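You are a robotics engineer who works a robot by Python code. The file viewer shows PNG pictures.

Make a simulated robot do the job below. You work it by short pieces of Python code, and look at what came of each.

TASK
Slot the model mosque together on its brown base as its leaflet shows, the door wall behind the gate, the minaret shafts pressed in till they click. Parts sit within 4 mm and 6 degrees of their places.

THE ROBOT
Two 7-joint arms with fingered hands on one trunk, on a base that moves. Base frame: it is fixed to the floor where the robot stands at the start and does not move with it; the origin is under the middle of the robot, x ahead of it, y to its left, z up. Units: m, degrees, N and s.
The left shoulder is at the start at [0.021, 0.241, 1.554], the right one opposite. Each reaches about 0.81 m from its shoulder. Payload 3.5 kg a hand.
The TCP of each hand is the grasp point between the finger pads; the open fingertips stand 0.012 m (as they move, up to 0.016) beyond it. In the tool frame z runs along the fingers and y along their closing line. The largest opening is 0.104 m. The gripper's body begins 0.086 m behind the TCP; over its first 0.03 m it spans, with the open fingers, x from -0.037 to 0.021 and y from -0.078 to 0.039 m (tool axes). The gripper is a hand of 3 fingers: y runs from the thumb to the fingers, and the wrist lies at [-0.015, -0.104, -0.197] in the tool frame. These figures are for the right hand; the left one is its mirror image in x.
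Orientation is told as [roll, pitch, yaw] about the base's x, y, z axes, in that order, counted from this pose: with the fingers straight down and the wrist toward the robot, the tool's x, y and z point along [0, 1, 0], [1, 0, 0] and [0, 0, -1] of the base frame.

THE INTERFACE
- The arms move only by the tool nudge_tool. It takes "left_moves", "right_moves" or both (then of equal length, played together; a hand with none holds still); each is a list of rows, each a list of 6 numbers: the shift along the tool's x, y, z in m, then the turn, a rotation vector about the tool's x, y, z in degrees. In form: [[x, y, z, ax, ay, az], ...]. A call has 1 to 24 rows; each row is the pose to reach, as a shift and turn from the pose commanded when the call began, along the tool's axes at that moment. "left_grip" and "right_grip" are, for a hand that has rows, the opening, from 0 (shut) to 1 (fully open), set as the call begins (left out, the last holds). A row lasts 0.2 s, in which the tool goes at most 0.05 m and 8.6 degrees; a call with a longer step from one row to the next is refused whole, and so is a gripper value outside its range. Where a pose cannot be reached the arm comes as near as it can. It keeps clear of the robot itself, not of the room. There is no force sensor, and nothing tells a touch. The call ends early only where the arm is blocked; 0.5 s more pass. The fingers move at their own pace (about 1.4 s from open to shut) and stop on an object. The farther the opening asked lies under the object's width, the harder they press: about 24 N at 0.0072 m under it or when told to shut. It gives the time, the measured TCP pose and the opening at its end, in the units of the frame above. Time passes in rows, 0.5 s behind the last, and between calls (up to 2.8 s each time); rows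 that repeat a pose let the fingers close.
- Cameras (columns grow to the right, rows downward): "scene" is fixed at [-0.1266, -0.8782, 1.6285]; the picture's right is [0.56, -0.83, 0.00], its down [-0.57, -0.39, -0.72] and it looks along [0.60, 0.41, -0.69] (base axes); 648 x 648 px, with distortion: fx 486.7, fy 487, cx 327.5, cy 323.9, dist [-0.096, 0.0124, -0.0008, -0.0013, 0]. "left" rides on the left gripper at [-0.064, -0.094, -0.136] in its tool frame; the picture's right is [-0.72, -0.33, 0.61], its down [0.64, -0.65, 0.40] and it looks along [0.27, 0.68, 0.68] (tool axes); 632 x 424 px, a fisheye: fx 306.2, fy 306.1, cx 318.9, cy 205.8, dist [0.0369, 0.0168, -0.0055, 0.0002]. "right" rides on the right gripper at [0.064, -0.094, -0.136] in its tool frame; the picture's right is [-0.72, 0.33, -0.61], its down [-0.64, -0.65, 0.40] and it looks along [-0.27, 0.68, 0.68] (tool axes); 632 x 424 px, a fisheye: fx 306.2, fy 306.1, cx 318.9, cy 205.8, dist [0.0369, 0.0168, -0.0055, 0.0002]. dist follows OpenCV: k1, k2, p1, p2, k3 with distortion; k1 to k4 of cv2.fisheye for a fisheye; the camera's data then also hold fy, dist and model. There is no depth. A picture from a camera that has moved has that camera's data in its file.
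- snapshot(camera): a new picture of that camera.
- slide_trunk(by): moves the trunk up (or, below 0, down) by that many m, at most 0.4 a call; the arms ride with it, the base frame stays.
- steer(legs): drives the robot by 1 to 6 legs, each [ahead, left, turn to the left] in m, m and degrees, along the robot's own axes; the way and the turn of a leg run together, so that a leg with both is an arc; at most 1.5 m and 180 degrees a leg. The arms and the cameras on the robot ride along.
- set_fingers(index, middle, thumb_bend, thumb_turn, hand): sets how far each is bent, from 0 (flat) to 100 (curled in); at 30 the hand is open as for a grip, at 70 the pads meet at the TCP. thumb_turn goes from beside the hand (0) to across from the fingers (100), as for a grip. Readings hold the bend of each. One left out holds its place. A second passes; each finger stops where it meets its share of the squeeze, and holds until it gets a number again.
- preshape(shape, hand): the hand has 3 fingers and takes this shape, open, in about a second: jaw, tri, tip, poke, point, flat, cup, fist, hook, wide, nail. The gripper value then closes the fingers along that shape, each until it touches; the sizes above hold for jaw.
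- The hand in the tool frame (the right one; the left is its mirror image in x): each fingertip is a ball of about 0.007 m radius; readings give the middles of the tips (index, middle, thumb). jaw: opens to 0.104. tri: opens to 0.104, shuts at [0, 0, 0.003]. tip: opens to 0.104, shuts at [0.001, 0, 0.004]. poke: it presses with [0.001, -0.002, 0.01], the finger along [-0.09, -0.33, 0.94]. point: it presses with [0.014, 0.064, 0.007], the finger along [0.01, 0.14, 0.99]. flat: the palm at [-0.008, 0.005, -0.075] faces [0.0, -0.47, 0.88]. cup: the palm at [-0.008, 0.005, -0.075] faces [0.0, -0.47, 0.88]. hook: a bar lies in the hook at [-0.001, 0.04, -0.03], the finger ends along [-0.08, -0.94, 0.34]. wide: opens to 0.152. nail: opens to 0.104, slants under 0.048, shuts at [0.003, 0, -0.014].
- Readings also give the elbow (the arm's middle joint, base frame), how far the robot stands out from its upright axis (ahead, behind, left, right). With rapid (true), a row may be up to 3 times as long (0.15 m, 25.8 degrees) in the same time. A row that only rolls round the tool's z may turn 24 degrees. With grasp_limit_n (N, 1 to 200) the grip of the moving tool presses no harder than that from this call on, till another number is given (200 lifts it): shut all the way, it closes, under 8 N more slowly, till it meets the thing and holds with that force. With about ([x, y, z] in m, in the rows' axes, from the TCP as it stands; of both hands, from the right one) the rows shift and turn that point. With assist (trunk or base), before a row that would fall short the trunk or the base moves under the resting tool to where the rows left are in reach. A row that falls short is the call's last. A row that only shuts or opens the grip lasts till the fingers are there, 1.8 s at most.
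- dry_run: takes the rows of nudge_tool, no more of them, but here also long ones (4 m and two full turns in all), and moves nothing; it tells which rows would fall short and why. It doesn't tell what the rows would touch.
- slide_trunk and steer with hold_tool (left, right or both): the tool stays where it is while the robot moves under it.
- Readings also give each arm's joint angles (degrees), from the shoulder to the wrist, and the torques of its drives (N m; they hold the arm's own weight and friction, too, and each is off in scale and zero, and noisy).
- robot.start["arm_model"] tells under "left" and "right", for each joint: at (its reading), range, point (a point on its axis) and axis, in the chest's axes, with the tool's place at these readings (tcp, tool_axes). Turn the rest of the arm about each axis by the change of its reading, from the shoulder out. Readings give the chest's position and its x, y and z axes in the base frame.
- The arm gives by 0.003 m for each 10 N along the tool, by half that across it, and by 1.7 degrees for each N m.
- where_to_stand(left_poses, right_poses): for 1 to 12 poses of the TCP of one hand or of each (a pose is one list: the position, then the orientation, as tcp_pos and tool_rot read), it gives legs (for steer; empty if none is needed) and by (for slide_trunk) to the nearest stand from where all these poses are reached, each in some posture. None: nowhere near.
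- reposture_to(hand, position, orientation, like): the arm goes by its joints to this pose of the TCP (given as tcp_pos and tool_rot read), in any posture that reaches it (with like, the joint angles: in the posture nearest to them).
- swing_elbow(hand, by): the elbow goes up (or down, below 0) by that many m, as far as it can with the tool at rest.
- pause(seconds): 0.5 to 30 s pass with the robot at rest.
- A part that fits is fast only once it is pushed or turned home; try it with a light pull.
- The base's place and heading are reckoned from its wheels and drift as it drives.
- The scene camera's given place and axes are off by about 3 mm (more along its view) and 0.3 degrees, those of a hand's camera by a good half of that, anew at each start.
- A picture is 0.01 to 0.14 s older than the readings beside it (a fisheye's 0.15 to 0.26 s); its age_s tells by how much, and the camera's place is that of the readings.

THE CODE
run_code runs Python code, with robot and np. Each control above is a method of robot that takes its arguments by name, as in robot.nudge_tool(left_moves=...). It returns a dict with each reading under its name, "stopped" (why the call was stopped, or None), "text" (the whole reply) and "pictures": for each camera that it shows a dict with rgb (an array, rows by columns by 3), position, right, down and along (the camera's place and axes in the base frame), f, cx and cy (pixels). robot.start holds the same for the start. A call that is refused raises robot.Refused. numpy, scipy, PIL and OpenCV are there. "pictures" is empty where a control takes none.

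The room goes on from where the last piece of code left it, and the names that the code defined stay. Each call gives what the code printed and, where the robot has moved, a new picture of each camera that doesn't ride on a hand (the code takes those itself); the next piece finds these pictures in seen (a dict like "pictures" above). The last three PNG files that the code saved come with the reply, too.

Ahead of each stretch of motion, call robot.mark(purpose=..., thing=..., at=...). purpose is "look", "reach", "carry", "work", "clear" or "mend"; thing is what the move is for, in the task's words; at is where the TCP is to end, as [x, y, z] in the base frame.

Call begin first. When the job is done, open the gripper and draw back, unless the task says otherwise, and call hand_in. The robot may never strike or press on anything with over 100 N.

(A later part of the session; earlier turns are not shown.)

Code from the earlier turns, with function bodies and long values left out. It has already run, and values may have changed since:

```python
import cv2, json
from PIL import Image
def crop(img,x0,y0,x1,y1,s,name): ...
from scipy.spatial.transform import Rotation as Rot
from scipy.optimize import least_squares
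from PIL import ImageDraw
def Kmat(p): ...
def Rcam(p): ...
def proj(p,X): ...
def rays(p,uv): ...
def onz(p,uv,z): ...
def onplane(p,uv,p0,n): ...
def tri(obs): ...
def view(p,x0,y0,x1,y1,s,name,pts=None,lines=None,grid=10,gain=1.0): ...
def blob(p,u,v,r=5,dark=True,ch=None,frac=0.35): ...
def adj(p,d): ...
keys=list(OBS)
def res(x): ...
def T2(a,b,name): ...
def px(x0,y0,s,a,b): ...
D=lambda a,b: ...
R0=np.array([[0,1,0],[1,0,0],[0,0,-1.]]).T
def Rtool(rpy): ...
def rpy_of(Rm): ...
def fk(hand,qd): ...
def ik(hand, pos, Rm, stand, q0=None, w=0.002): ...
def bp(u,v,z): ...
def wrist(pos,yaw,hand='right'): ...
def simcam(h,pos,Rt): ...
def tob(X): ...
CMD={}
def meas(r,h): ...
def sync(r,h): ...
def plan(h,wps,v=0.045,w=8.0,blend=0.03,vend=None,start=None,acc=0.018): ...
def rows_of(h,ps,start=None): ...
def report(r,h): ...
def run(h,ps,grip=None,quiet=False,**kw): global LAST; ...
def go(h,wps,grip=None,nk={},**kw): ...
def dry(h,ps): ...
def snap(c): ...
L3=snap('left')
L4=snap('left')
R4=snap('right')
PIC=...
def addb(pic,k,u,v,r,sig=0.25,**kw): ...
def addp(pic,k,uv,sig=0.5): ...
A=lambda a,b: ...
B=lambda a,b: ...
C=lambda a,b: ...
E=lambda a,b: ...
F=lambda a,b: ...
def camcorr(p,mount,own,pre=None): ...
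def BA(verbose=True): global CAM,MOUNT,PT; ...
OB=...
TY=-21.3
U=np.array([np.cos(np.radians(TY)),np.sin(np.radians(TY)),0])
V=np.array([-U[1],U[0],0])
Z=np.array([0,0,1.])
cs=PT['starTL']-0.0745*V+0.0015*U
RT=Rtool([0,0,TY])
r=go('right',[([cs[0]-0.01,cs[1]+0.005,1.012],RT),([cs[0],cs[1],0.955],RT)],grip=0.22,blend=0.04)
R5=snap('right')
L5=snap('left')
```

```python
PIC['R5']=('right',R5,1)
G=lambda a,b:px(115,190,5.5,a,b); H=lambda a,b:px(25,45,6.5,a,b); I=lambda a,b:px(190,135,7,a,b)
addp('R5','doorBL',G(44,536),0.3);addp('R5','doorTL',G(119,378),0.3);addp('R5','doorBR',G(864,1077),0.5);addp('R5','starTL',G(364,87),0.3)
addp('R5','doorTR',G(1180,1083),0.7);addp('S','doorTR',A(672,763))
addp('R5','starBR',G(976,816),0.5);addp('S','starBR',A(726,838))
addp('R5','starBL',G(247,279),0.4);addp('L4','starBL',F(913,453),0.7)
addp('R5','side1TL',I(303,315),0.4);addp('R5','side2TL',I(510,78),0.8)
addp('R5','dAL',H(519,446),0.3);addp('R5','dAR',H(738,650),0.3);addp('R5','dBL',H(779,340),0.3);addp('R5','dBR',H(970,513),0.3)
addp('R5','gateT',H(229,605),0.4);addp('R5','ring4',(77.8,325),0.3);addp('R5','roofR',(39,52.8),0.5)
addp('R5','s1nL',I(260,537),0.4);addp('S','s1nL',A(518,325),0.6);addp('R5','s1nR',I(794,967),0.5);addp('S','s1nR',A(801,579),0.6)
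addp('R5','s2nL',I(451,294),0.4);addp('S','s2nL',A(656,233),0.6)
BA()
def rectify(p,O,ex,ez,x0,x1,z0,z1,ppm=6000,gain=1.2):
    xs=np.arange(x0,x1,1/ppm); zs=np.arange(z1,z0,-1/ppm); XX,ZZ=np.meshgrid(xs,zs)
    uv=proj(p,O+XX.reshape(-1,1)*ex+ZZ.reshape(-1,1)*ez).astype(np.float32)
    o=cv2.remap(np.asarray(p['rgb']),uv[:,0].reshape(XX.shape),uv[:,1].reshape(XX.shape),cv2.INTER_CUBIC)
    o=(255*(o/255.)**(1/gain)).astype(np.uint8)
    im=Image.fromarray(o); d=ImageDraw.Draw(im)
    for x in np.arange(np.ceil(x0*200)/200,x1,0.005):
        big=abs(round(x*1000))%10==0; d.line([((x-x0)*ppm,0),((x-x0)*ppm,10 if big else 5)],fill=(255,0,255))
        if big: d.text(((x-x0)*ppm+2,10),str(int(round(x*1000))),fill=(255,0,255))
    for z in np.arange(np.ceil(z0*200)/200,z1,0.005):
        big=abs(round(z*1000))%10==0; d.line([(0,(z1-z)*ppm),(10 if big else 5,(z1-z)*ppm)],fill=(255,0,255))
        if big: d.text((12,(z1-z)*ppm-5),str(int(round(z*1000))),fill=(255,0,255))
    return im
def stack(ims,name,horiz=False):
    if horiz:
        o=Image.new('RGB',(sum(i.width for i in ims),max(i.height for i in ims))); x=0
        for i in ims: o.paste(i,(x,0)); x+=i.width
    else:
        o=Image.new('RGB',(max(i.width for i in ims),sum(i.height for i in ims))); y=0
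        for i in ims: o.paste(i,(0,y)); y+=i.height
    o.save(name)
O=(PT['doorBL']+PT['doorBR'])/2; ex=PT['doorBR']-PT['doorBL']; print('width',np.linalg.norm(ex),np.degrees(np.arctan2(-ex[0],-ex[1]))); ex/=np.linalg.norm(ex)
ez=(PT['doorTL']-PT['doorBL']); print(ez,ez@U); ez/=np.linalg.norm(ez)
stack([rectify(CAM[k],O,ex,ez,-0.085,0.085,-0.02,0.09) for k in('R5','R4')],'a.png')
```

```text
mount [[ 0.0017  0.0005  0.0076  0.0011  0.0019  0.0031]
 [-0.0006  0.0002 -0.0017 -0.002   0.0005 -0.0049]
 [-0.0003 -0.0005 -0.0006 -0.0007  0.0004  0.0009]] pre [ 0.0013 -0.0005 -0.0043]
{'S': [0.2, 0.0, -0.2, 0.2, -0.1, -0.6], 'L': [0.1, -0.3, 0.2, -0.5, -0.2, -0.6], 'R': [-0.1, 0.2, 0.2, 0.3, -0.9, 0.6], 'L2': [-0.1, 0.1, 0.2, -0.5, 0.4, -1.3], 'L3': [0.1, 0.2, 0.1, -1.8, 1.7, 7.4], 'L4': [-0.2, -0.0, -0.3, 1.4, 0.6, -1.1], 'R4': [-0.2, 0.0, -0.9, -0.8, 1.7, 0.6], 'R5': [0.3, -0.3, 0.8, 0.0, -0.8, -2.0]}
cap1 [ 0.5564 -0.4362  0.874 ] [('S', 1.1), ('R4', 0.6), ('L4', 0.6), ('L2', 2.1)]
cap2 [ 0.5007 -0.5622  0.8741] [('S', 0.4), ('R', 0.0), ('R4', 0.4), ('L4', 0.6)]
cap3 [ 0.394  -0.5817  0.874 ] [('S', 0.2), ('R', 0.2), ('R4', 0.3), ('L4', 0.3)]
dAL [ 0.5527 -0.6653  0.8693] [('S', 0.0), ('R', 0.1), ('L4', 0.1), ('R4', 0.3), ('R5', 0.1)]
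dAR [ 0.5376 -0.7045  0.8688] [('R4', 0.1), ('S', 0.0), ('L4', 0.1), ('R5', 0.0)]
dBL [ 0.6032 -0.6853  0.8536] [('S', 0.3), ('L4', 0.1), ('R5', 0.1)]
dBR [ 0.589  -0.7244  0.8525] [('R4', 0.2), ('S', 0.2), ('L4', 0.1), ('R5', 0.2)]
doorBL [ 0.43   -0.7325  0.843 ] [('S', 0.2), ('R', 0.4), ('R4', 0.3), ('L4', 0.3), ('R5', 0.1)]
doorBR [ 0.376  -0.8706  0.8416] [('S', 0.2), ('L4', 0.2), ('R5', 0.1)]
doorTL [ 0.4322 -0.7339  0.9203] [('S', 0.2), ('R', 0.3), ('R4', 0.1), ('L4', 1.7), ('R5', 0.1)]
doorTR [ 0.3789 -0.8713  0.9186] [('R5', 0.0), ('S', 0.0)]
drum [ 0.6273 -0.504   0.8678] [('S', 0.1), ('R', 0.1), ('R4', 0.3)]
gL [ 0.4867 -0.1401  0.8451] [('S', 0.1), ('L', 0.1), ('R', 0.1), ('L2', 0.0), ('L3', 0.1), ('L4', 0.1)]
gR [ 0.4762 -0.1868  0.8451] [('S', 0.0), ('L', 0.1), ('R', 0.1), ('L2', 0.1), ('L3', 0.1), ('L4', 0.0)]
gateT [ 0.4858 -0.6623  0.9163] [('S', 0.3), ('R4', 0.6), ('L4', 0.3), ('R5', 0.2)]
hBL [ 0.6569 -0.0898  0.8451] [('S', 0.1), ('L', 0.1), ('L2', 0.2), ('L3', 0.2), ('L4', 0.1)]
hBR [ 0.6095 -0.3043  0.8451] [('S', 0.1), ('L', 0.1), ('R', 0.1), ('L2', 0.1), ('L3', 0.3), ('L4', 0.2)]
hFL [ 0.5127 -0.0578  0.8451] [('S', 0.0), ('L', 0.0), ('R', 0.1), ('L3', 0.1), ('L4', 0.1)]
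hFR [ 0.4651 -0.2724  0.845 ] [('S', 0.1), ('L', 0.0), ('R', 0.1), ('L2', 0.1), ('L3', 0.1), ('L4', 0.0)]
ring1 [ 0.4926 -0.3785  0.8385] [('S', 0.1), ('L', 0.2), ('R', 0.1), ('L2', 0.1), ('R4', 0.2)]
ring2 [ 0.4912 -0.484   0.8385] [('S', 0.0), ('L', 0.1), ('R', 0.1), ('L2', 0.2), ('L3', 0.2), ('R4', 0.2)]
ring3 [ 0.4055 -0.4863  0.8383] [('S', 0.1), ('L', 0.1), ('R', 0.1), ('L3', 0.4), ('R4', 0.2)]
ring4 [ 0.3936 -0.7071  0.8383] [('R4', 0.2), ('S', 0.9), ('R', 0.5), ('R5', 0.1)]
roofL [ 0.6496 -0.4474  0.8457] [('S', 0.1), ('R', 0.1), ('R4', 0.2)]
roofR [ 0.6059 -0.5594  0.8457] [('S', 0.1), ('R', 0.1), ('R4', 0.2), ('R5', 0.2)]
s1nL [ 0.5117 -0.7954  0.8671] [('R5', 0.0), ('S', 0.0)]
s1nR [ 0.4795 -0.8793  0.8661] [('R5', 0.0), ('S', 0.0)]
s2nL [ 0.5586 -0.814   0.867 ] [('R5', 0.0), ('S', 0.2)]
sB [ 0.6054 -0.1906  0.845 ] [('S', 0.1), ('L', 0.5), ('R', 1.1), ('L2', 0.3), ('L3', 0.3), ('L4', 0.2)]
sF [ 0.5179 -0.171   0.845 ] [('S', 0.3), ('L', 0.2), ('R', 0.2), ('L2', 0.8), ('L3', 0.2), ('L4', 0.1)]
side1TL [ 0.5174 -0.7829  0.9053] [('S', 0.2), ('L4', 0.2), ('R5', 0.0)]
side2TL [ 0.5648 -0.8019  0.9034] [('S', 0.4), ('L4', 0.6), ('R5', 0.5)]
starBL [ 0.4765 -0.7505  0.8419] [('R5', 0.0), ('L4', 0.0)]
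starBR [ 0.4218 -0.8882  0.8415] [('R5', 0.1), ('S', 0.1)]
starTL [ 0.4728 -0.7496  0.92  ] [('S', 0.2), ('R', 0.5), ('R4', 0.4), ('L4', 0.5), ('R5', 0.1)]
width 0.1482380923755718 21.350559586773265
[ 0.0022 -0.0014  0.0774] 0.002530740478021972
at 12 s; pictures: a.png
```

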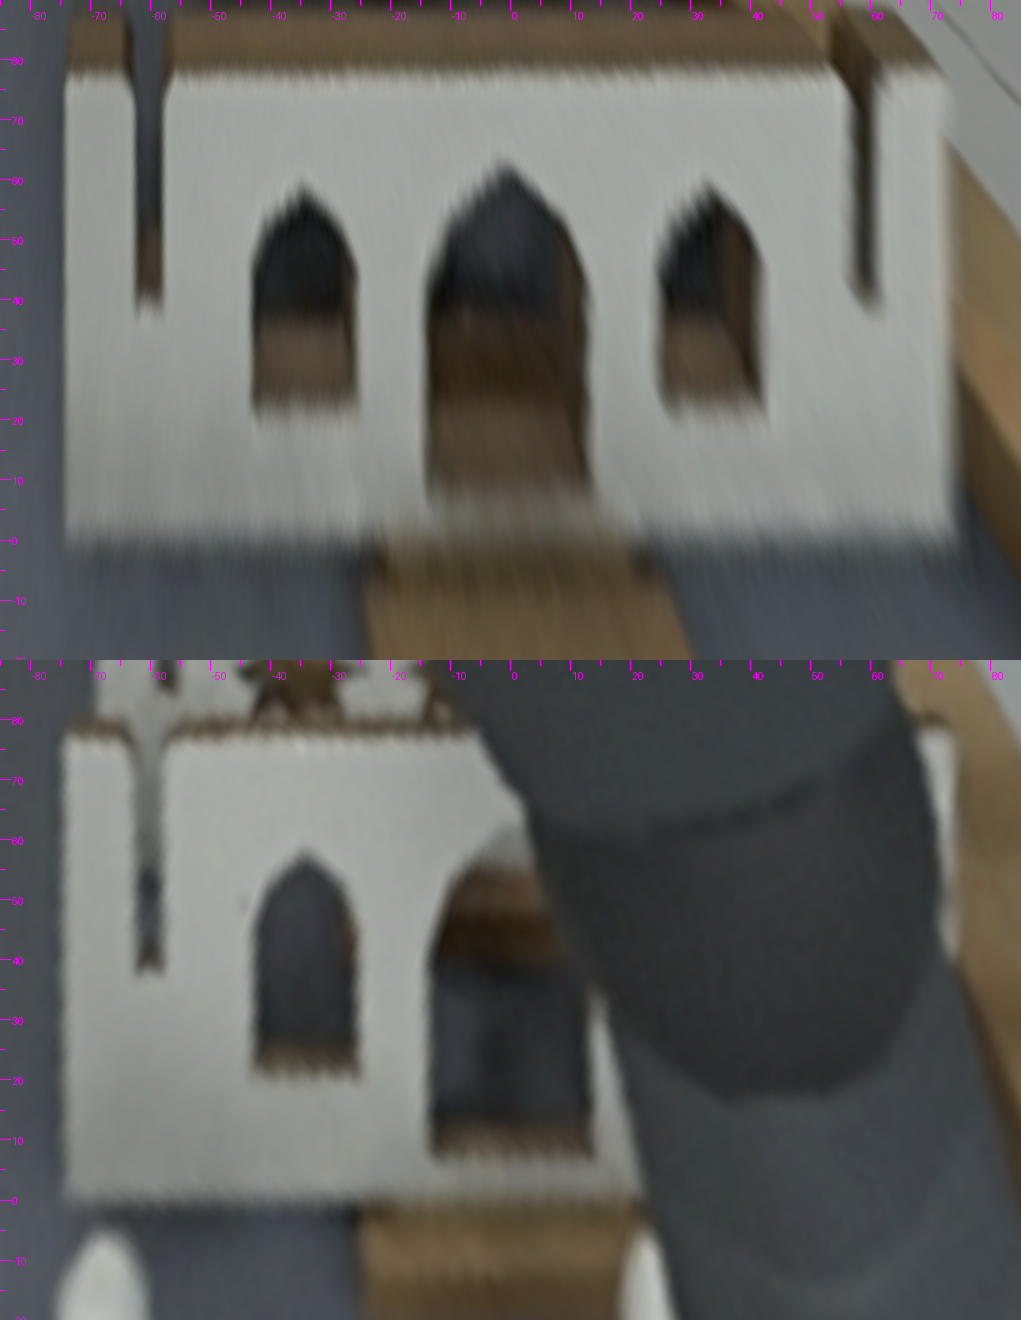

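```python
for nme,h,p in [('L3','left',L3),('L4','left',L4),('R4','right',R4),('R5','right',R5),('L5','left',L5)]:
    pos,Rt=meas(p['r'],h); print(nme,Rt.T@(p['position']-pos),(Rcam(p)@Rt).round(4).tolist(),p['age_s'])
print(L4['position'],L5['position'],L4['r']['left_tcp_pos'],L5['r']['left_tcp_pos'],L5['r']['chest position'],L5['r']['chest axes'])
def fkw(r,h):
    p,Rm,_=fk(h,r[h+'_joint angles']); Cm=np.array(r['chest axes']).T; return np.array(r['chest position'])+Cm@p, Cm@Rm
for p in (R4,R5): print(fkw(p['r'],'right')[0],p['r']['right_tcp_pos'],rpy_of(fkw(p['r'],'right')[1]))
tips=np.array(R5['r']['right_fingertips']); pos,Rt=meas(R5['r'],'right')
view(R5,260,200,370,330,8,'a.png',pts=pos+tips@Rt.T,gain=1.3)
print(proj(R5,pos+tips@Rt.T), np.linalg.norm(pos+tips@Rt.T-R5['position'],axis=1))
```

```text
L3 [-0.0641 -0.0946 -0.1352] [[-0.7185, -0.3287, 0.613], [0.6416, -0.6535, 0.4016], [0.2686, 0.6818, 0.6804]] 0.175
L4 [-0.0637 -0.0962 -0.1357] [[-0.7196, -0.3269, 0.6126], [0.641, -0.652, 0.405], [0.267, 0.6841, 0.6788]] 0.171
R4 [ 0.0624 -0.0937 -0.1362] [[-0.7176, 0.3284, -0.6141], [-0.6432, -0.6506, 0.4037], [-0.2669, 0.6847, 0.6782]] 0.218
R5 [ 0.0635 -0.0954 -0.1358] [[-0.7191, 0.33, -0.6116], [-0.6418, -0.6528, 0.4025], [-0.2664, 0.6819, 0.6812]] 0.221
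L5 [-0.0635 -0.096  -0.1357] [[-0.7202, -0.3272, 0.6117], [0.6407, -0.652, 0.4054], [0.2662, 0.6839, 0.6792]] 0.174
[0.4474 0.1645 1.0279] [0.4475 0.1643 1.0274] [0.5731, 0.0801, 0.9342] [0.573, 0.0798, 0.9337] [0.1273, -0.1791, 1.3098] [[0.9885, 0.139, -0.0595], [-0.1393, 0.9903, 0.0], [0.0589, 0.0083, 0.9982]]
[ 0.3182 -0.7345  1.0213] [0.316, -0.7345, 1.0214] [-0.083   0.0013  8.0571]
[ 0.4488 -0.8222  0.9541] [0.4473, -0.8228, 0.9541] [  0.0577  -0.036  -21.1095]
[[307.3286 237.8118]
 [327.1444 253.7117]
 [293.3245 291.034 ]] [0.1885 0.1944 0.1708]
at 12 s; pictures: a.png
```

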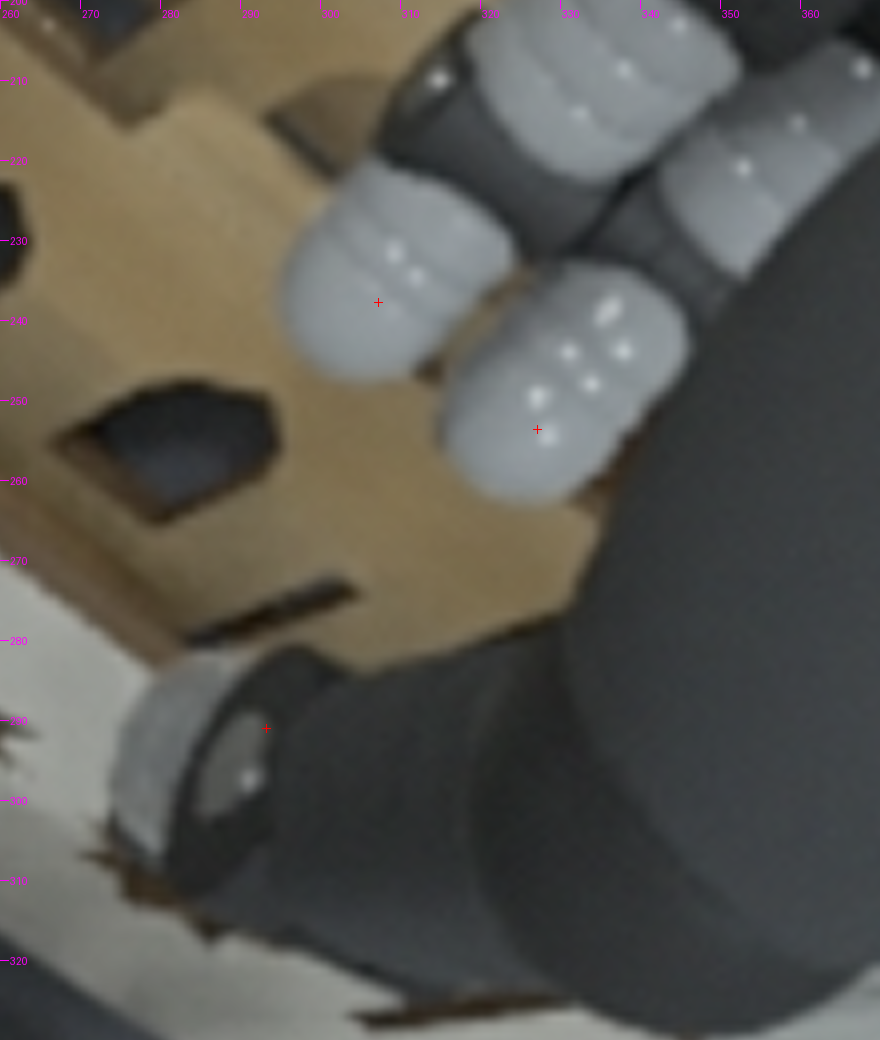

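```python
def ortho(M): u_,_,vt=np.linalg.svd(M); return u_@vt
MT=ortho(np.array([[-0.718,0.328,-0.6137],[-0.642,-0.6526,0.4024],[-0.268,0.683,0.6794]]))
CT=np.array([0.0638,-0.0942,-0.136])
def mount_now():
    m=MOUNT['right']; return CT+MT.T@m[:3], MT@Rot.from_rotvec(MT.T@m[3:]).as_matrix().T
CTc,MTc=mount_now()
def vtcp(cam):
    Rt=Rcam(cam).T@MTc; return cam['position']-Rt@CTc, Rt
def camof(p,pose):
    q=dict(p); q['position']=pose[0]+pose[1]@CTc; q['right'],q['down'],q['along']=MTc@pose[1].T; return q
def avgpose(poses,w=None):
    w=np.ones(len(poses)) if w is None else np.array(w,float)
    return (np.array([p for p,_ in poses])*w[:,None]).sum(0)/w.sum(), Rot.from_matrix(np.array([R_ for _,R_ in poses])).mean(w).as_matrix()
v=vtcp(CAM['R5']); print(v[0],rpy_of(v[1]))
CMD['right']=v
g=0.7157*U-0.6006*V+0.909*Z; print(g)
r=go('right',[(g+0.02*Z,RT),(g,RT,0.012)],v=0.02)
r=run('right',[CMD['right']],grip=0)
print(r['right_fingertips'],r['right_bend'])
R6=snap('right'); L6=snap('left')
view(R6,100,170,400,424,4,'a.png',gain=1.2,grid=20)
view(L6,550,30,632,140,9,'b.png',gain=1.2)
```

```text
[ 0.4462 -0.8226  0.9544] [  0.1291  -0.0296 -21.3637]
[ 0.4486 -0.8196  0.909 ]
t=13.6 right stop=None cmd=[ 0.4486 -0.8196  0.909 ] rpy=[  0.    0.  -21.3] err(mm)=[ 0.8  1.9 -0.6] rot err=[-0.  -0.1 -0. ] w=0.0218 q=[-28.1, 40.7, 48.4, 86.8, 55.4, -55.3, -9.6] elbow=[0.1132, -0.6408, 1.1153]
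t=14.9 right stop=None cmd=[ 0.4486 -0.8196  0.909 ] rpy=[  0.    0.  -21.3] err(mm)=[ 0.7  1.9 -0.6] rot err=[-0.  -0.1 -0. ] w=0.0005 q=[-28.2, 40.8, 48.4, 86.8, 55.4, -55.3, -9.6] elbow=[0.1132, -0.6408, 1.1153]
[[0.0071, 0.0066, 0.0054], [-0.0111, 0.007, 0.0033], [0.0014, -0.0069, 0.0035]] [70.0, 70.0, 70.0, 100.0]
at 15 s; pictures: scene, a.png, b.png
```

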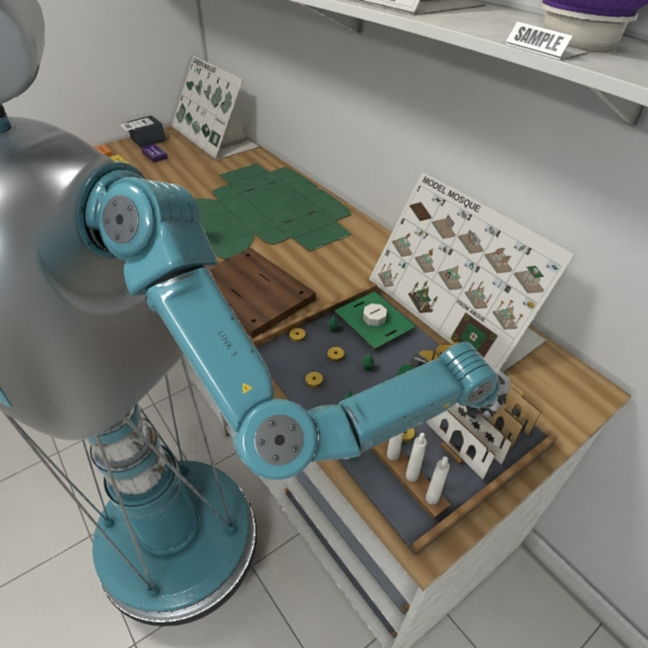

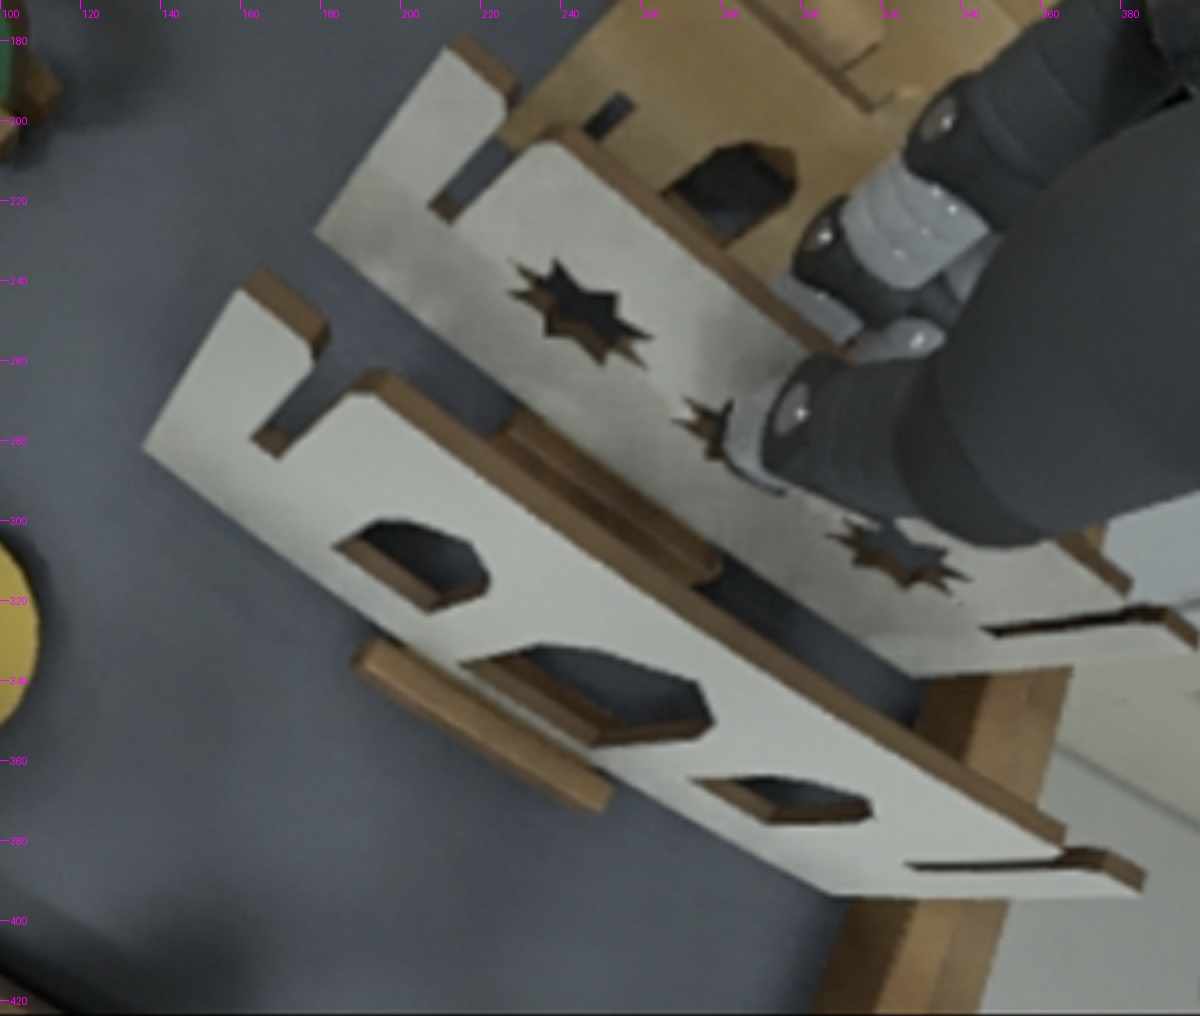

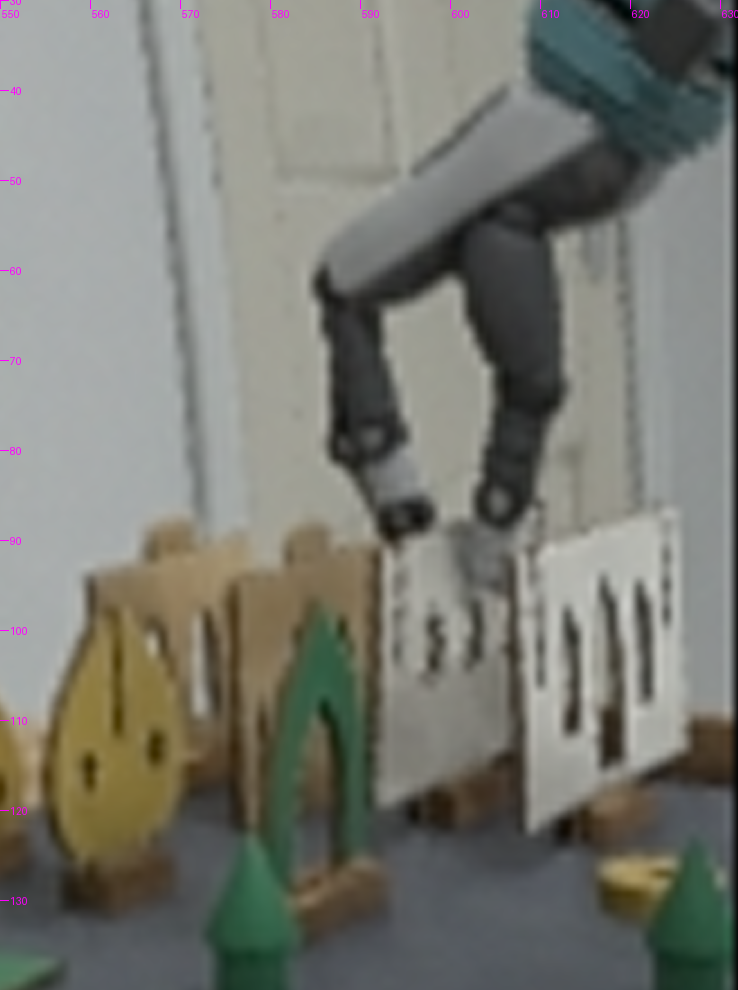

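```python
from scipy.ndimage import map_coordinates, gaussian_filter
def Rz(d): return Rot.from_euler('z',d,degrees=True).as_matrix()
def poly_edges(pts,closed=True,step=0.002,trim=0.0012,skip=()):
    """pts: 3D polyline, counter-clockwise or not; returns points and tangents"""
    pts=np.array(pts,float); n=len(pts); Pp=[];Tt=[]
    for i in range(n if closed else n-1):
        if i in skip: continue
        a,b=pts[i],pts[(i+1)%n]; l=np.linalg.norm(b-a)
        if l<1e-6: continue
        t=(b-a)/l; tr=min(trim,l*0.35); k=max(1,int((l-2*tr)/step)+1)
        for s_ in (np.linspace(tr,l-tr,k) if k>1 else [l/2]): Pp.append(a+t*s_); Tt.append(t)
    return np.array(Pp),np.array(Tt)
def mk(pts,normal,pol,pred=None,**kw):
    # inside lies to the left of the run, seen against 'normal'; pol=+1 inside brighter, -1 darker, 0 any
    Pp,Tt=poly_edges(pts,**kw); In=np.cross(np.array(normal,float),Tt)
    return dict(P=Pp,T=Tt,I=In,pol=pol,pred=pred,line=np.array(list(pts)+([pts[0]] if kw.get('closed',True) else []),float))
def fimg(cam):
    if '_f' not in cam or cam['_f'][0] is not cam['rgb']: cam['_f']=(cam['rgb'],gaussian_filter(np.asarray(cam['rgb']).astype(float),(0.5,0.5,0)))
    return cam['_f'][1]
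def samp(img,uv):
    return np.stack([map_coordinates(img[...,c],[uv[...,1],uv[...,0]],order=1,mode='nearest') for c in range(3)],-1)
def find_edges(cam,Pw,Tw,Iw,pol,pred,k,thr=3.0,mask=None):
    img=fimg(cam); uv=proj(cam,Pw); t=proj(cam,Pw+1e-4*Tw)-uv; t/=np.linalg.norm(t,axis=1)[:,None]+1e-12
    n=np.stack([-t[:,1],t[:,0]],1); ii=proj(cam,Pw+1e-4*Iw)-uv; n*=np.sign((n*ii).sum(1)+1e-15)[:,None]
    ss=np.arange(-k-1,k+1.01,0.25); pts=uv[:,None,:]+ss[None,:,None]*n[:,None,:]
    pr=(samp(img,pts)*2+samp(img,pts+0.8*t[:,None,:])+samp(img,pts-0.8*t[:,None,:]))/4
    g=(pr[:,4:]-pr[:,:-4]); sm=ss[2:-2]
    if isinstance(pol,(list,tuple,np.ndarray)): sc=g@np.array(pol,float)
    else: sc=pol*g.mean(2) if pol else np.linalg.norm(g,axis=2)/1.7
    j=np.argmax(sc*(1-0.25*(sm/(k+1))**2),1); m=sc[np.arange(len(j)),j]
    ok=(m>thr)&(j>0)&(j<len(sm)-1)
    w=np.clip(sc-0.6*m[:,None],0,None)*(np.abs(sm[None,:]-sm[j][:,None])<1.3); d=(w*sm).sum(1)/(w.sum(1)+1e-9)
    q=uv+d[:,None]*n; Hh,Ww=img.shape[:2]
    ok&=(q[:,0]>3)&(q[:,0]<Ww-4)&(q[:,1]>3)&(q[:,1]<Hh-4)
    if pred is not None: ok&=pred(samp(img,q+1.8*n),samp(img,q-1.8*n))
    mask=cam.get('mask') if mask is None else mask
    if mask is not None: ok&=~mask[np.clip(q[:,1].round().astype(int),0,Hh-1),np.clip(q[:,0].round().astype(int),0,Ww-1)]
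    return q,n,ok
def apply(pose,x): return pose[0]+x[:3], Rot.from_rotvec(x[3:6]).as_matrix()@pose[1]
def fit(model,pose,cams,ks=(6,4,2.5,2),sp=0.01,sr=10,sig=0.5,prior=None,verbose=True):
    """model: list of edge groups, or one such list for each camera"""
    p0=pose if prior is None else prior; models=model if isinstance(model[0],list) else [model]*len(cams)
    for k in ks:
        ob=[]
        for cam,mod in zip(cams,models):
            Pp=[];Q=[];N=[]
            for e in mod:
                q,n,ok=find_edges(cam,pose[0]+e['P']@pose[1].T,e['T']@pose[1].T,e['I']@pose[1].T,e['pol'],e['pred'],min(k,e.get('kmax',99)),thr=e.get('thr',3.0))
                Pp.append(e['P'][ok]);Q.append(q[ok]);N.append(n[ok])
            ob.append((cam,np.concatenate(Pp),np.concatenate(Q),np.concatenate(N)))
        def rs(ps): return [((proj(c,ps[0]+Pp@ps[1].T)-Q)*N).sum(1) if len(Pp) else np.zeros(0) for c,Pp,Q,N in ob]
        def f(x):
            ps=apply(pose,x); e=np.concatenate(rs(ps))/sig; cs_=max(1.0,k/3)
            e=np.sign(e)*cs_*np.sqrt(np.log1p((e/cs_)**2))
            return np.r_[e,(ps[0]-p0[0])/sp,np.degrees(Rot.from_matrix(ps[1]@p0[1].T).as_rotvec())/sr]
        s=least_squares(f,np.zeros(6),x_scale=[1e-3]*3+[1e-2]*3); pose=apply(pose,s.x)
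    cov=np.linalg.inv(s.jac.T@s.jac); sd=np.sqrt(np.diag(cov))
    if verbose: print('  fit n',[len(o[1]) for o in ob],'mad px',[round(float(np.median(np.abs(e))),2) if len(e) else None for e in rs(pose)],'sd mm',(sd[:3]*1000).round(2),'deg',np.degrees(sd[3:]).round(2))
    return pose
def lines_of(model,pose): return [pose[0]+e['line']@pose[1].T for e in model]
def show(cam,items,name,s=None,pad=15,gain=1.3,pts=None,size=1100):
    Ls=[l for m,ps in items for l in lines_of(m,ps)]; uv=proj(cam,np.concatenate(Ls)); Hh,Ww=cam['rgb'].shape[:2]
    x0,y0=np.maximum(uv.min(0)-pad,0).astype(int); x1,y1=np.minimum(uv.max(0)+pad,[Ww,Hh]).astype(int)
    return view(cam,x0,y0,x1,y1,s or min(10,size/max(x1-x0,y1-y0)),name,lines=Ls,gain=gain,pts=pts,grid=20)
def face(xz,u): return [(u,-x,z) for x,z in xz]   # x to the right as seen from the front
TH=0.004
white=lambda a,b:(a.mean(1)>95)&(a[:,2]>0.8*a[:,0])
def wall_model(Wd=0.074,Ht=0.0775,tab=None):
    o=[(-Wd,0),(Wd,0),(Wd,Ht),(0.064,Ht),(0.0624,Ht-0.004),(0.0624,0.0385),(0.0576,0.0385),(0.0576,Ht-0.004),(0.056,Ht),(-0.056,Ht),(-0.0576,Ht-0.004),(-0.0576,0.0385),(-0.0624,0.0385),(-0.0624,Ht-0.004),(-0.064,Ht),(-Wd,Ht)]
    if tab: o=o[:1]+tab+o[1:]
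    return [mk(face(o,-TH/2),(-1,0,0),1,white)]
WM=wall_model()
def intool(pose,tool): return tool[1].T@(pose[0]-tool[0]), tool[1].T@pose[1]
def compose(tool,rel): return tool[0]+tool[1]@rel[0], tool[1]@rel[1]
def toolfor(pose,rel): Rt=pose[1]@rel[1].T; return pose[0]-Rt@rel[0], Rt
def eul(Rm): return Rot.from_matrix(Rm).as_euler('xyz',degrees=True)
def prel(rel): print('  in hand: pos(mm; u,v,z)',(R0@rel[0]*1000).round(2),'rot',eul(R0@rel[1]).round(2))
c6=camof(R6,CMD['right'])
ps=fit(WM,(0.7167*U-0.6006*V+0.842*Z,Rz(TY)),[c6]); prel(intool(ps,CMD['right']))
pd=fit(WM,((PT['doorBL']+PT['doorBR'])/2+0.002*U,Rz(TY)@Rot.from_euler('y',1.8,degrees=True).as_matrix()),[c6]); print(pd[0],eul(pd[1]))
pd5=fit(WM,pd,[CAM['R5']]); print(pd5[0],eul(pd5[1]))
pd4=fit(WM,pd5,[CAM['R4'],CAM['S'],CAM['R5']],ks=(2,2)); print(pd4[0],eul(pd4[1]))
show(c6,[(WM,ps),(WM,pd)],'a.png')
```

```text
fit n [208] mad px [0.11] sd mm [0.08 0.1  0.2 ] deg [0.08 0.08 0.07]
  in hand: pos(mm; u,v,z) [  2.47  -2.7  -67.86] rot [ 0.06 -3.72 -0.21]
  fit n [274] mad px [0.08] sd mm [0.05 0.08 0.19] deg [0.08 0.05 0.04]
[ 0.4041 -0.805   0.8414] [  0.1049   1.8864 -21.5   ]
  fit n [272] mad px [0.06] sd mm [0.06 0.09 0.26] deg [0.1  0.06 0.04]
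[ 0.4052 -0.8022  0.8414] [  0.2836   1.889  -21.3433]
  fit n [165, 280, 270] mad px [0.14, 0.13, 0.09] sd mm [0.06 0.07 0.12] deg [0.07 0.05 0.04]
[ 0.4052 -0.8022  0.842 ] [  0.2859   1.7495 -21.2954]
at 15 s; pictures: a.png
```

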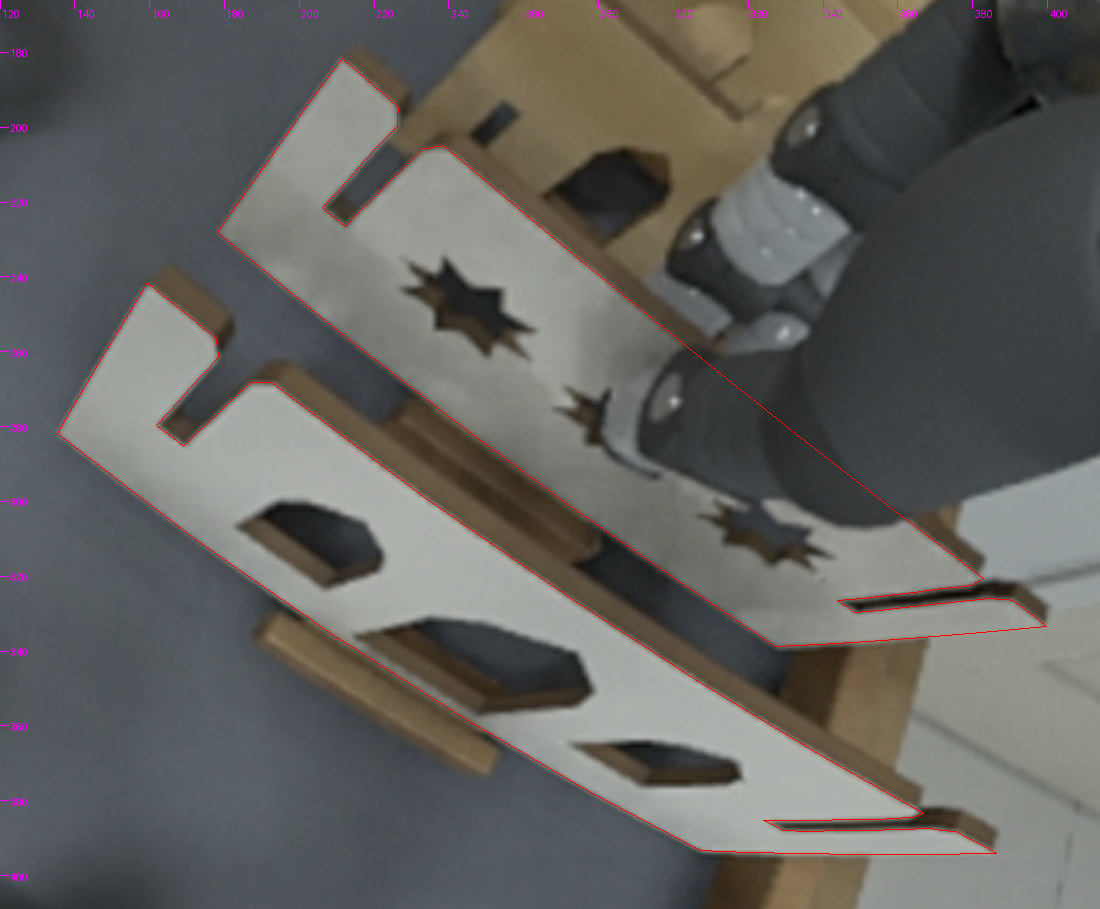

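```python
CMD['right']=(np.array([0.4494,-0.817,0.9093]),RT)
rel=intool(ps,(g,RT))
hs=np.array([PT[k] for k in('hFL','hFR','hBR','hBL')]); Bc=hs.mean(0); d=(hs[0]-hs[1]+hs[3]-hs[2]); BY=float(np.degrees(np.arctan2(-d[0],d[1])))
Bu=Rz(BY)[:,0]; Bv=Rz(BY)[:,1]; print(Bc,BY,tob([PT[k] for k in keys[:8]]))
tp,tR=toolfor((bp(0.045,0,0.036),Rz(BY)),rel); print(tp,rpy_of(tR))
p0=CMD['right'][0]
psn=plan('right',[(p0+0.025*Z,RT,0.015),(p0+0.115*Z,RT),(np.r_[tp[:2],1.0],tR),(tp,tR,0.02)],blend=0.05)
print(len(psn))
robot.mark(purpose='carry',thing='back wall with the stars',at=[float(x) for x in bp(0.045,0,0.068)])
r=run('right',psn)
R7=snap('right'); L7=snap('left')
view(R7,0,0,632,424,2,'a.png',gain=1.2,grid=20)
view(L7,350,20,632,330,4,'b.png',gain=1.2,grid=20)
```

```text
[ 0.5611 -0.1811  0.8451] -12.479607056948412 [[-0.0738  0.1099 -0.    ]
 [-0.0739 -0.1099 -0.    ]
 [ 0.0739 -0.1098 -0.    ]
 [ 0.0738  0.1098  0.0001]
 [-0.0443  0.0004 -0.0001]
 [ 0.0453  0.0002 -0.0001]
 [-0.0815  0.024  -0.    ]
 [-0.0816 -0.0239  0.    ]]
[ 0.6075 -0.1885  0.949 ] [ -0.0463   3.7178 -12.2695]
21
t=19.6 right stop=None cmd=[ 0.6075 -0.1885  0.949 ] rpy=[ -0.    3.7 -12.3] err(mm)=[-1.4  0.3 -0.7] rot err=[0.1 0.3 0.2] w=0.0 q=[41.0, 10.4, -51.4, 94.7, 4.5, -98.7, 67.9] elbow=[0.378, -0.4172, 1.081]
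at 20 s; pictures: scene, a.png, b.png
```

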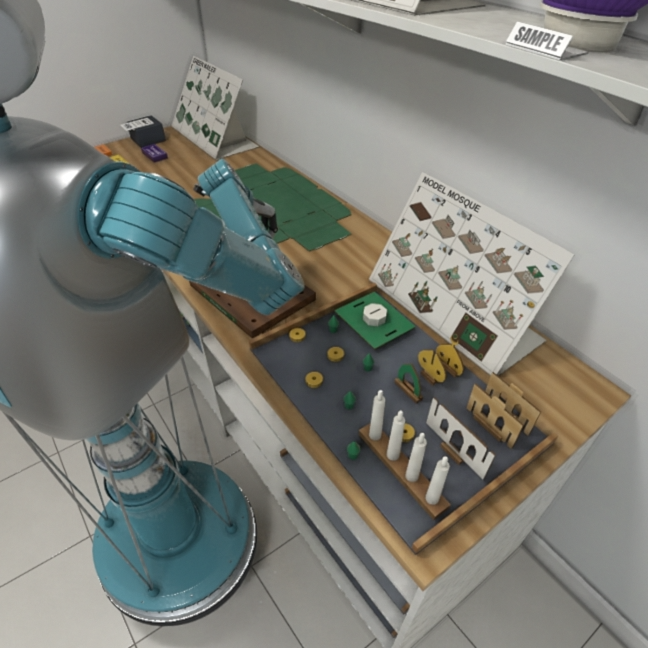

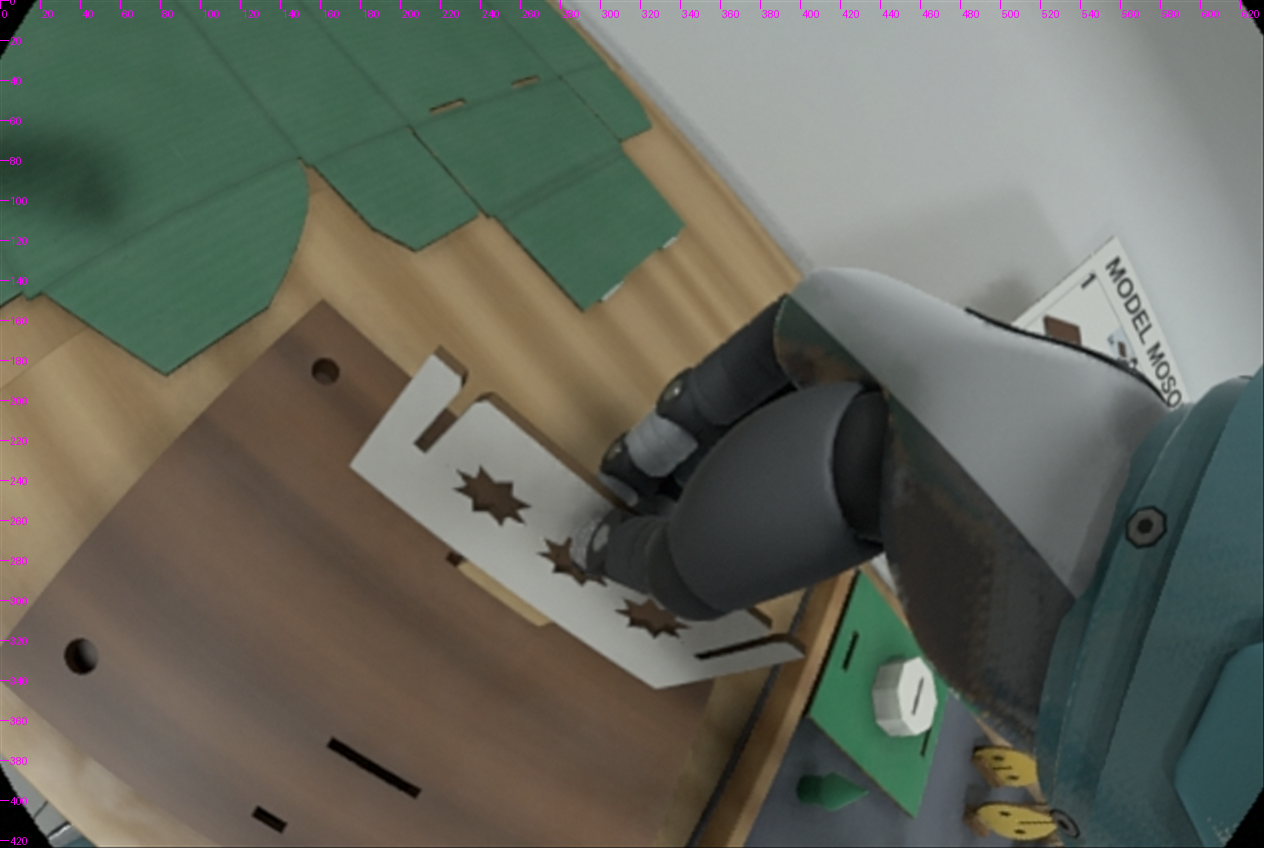

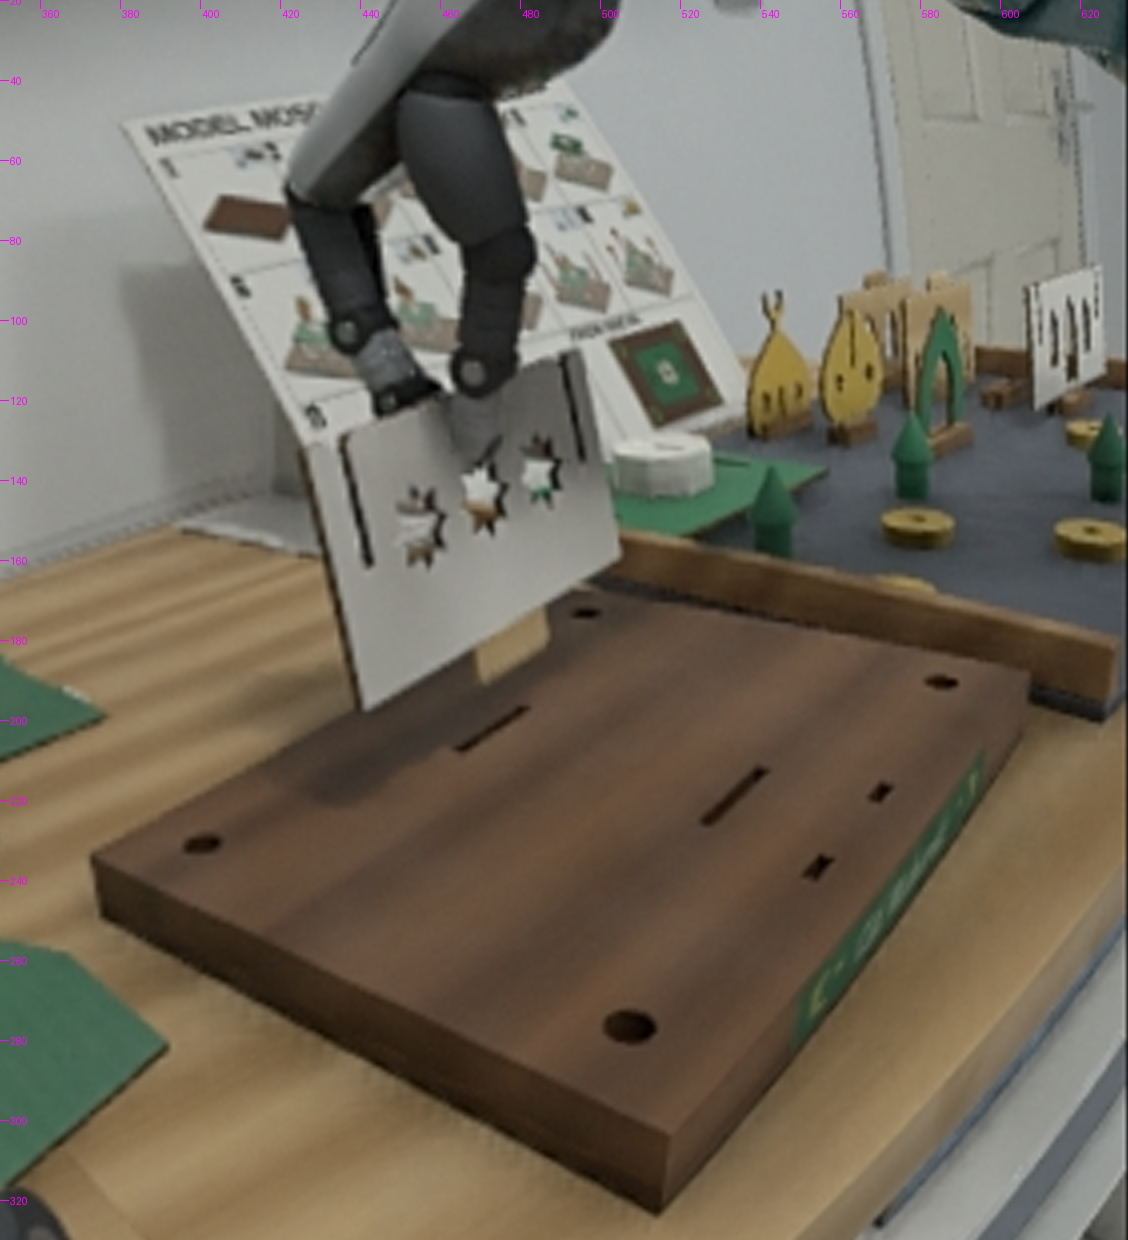

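```python
c7=camof(R7,CMD['right'])
stack([rectify(c7,Bc,-Bv,Bu,-0.145,0.145,-0.11,0.11,ppm=4200,gain=1.5)],'a.png')
stack([rectify(CAM['L2'],Bc,-Bv,Bu,-0.145,0.145,-0.11,0.11,ppm=4200,gain=1.5)],'b.png')
```

```text
at 20 s; pictures: a.png, b.png
```

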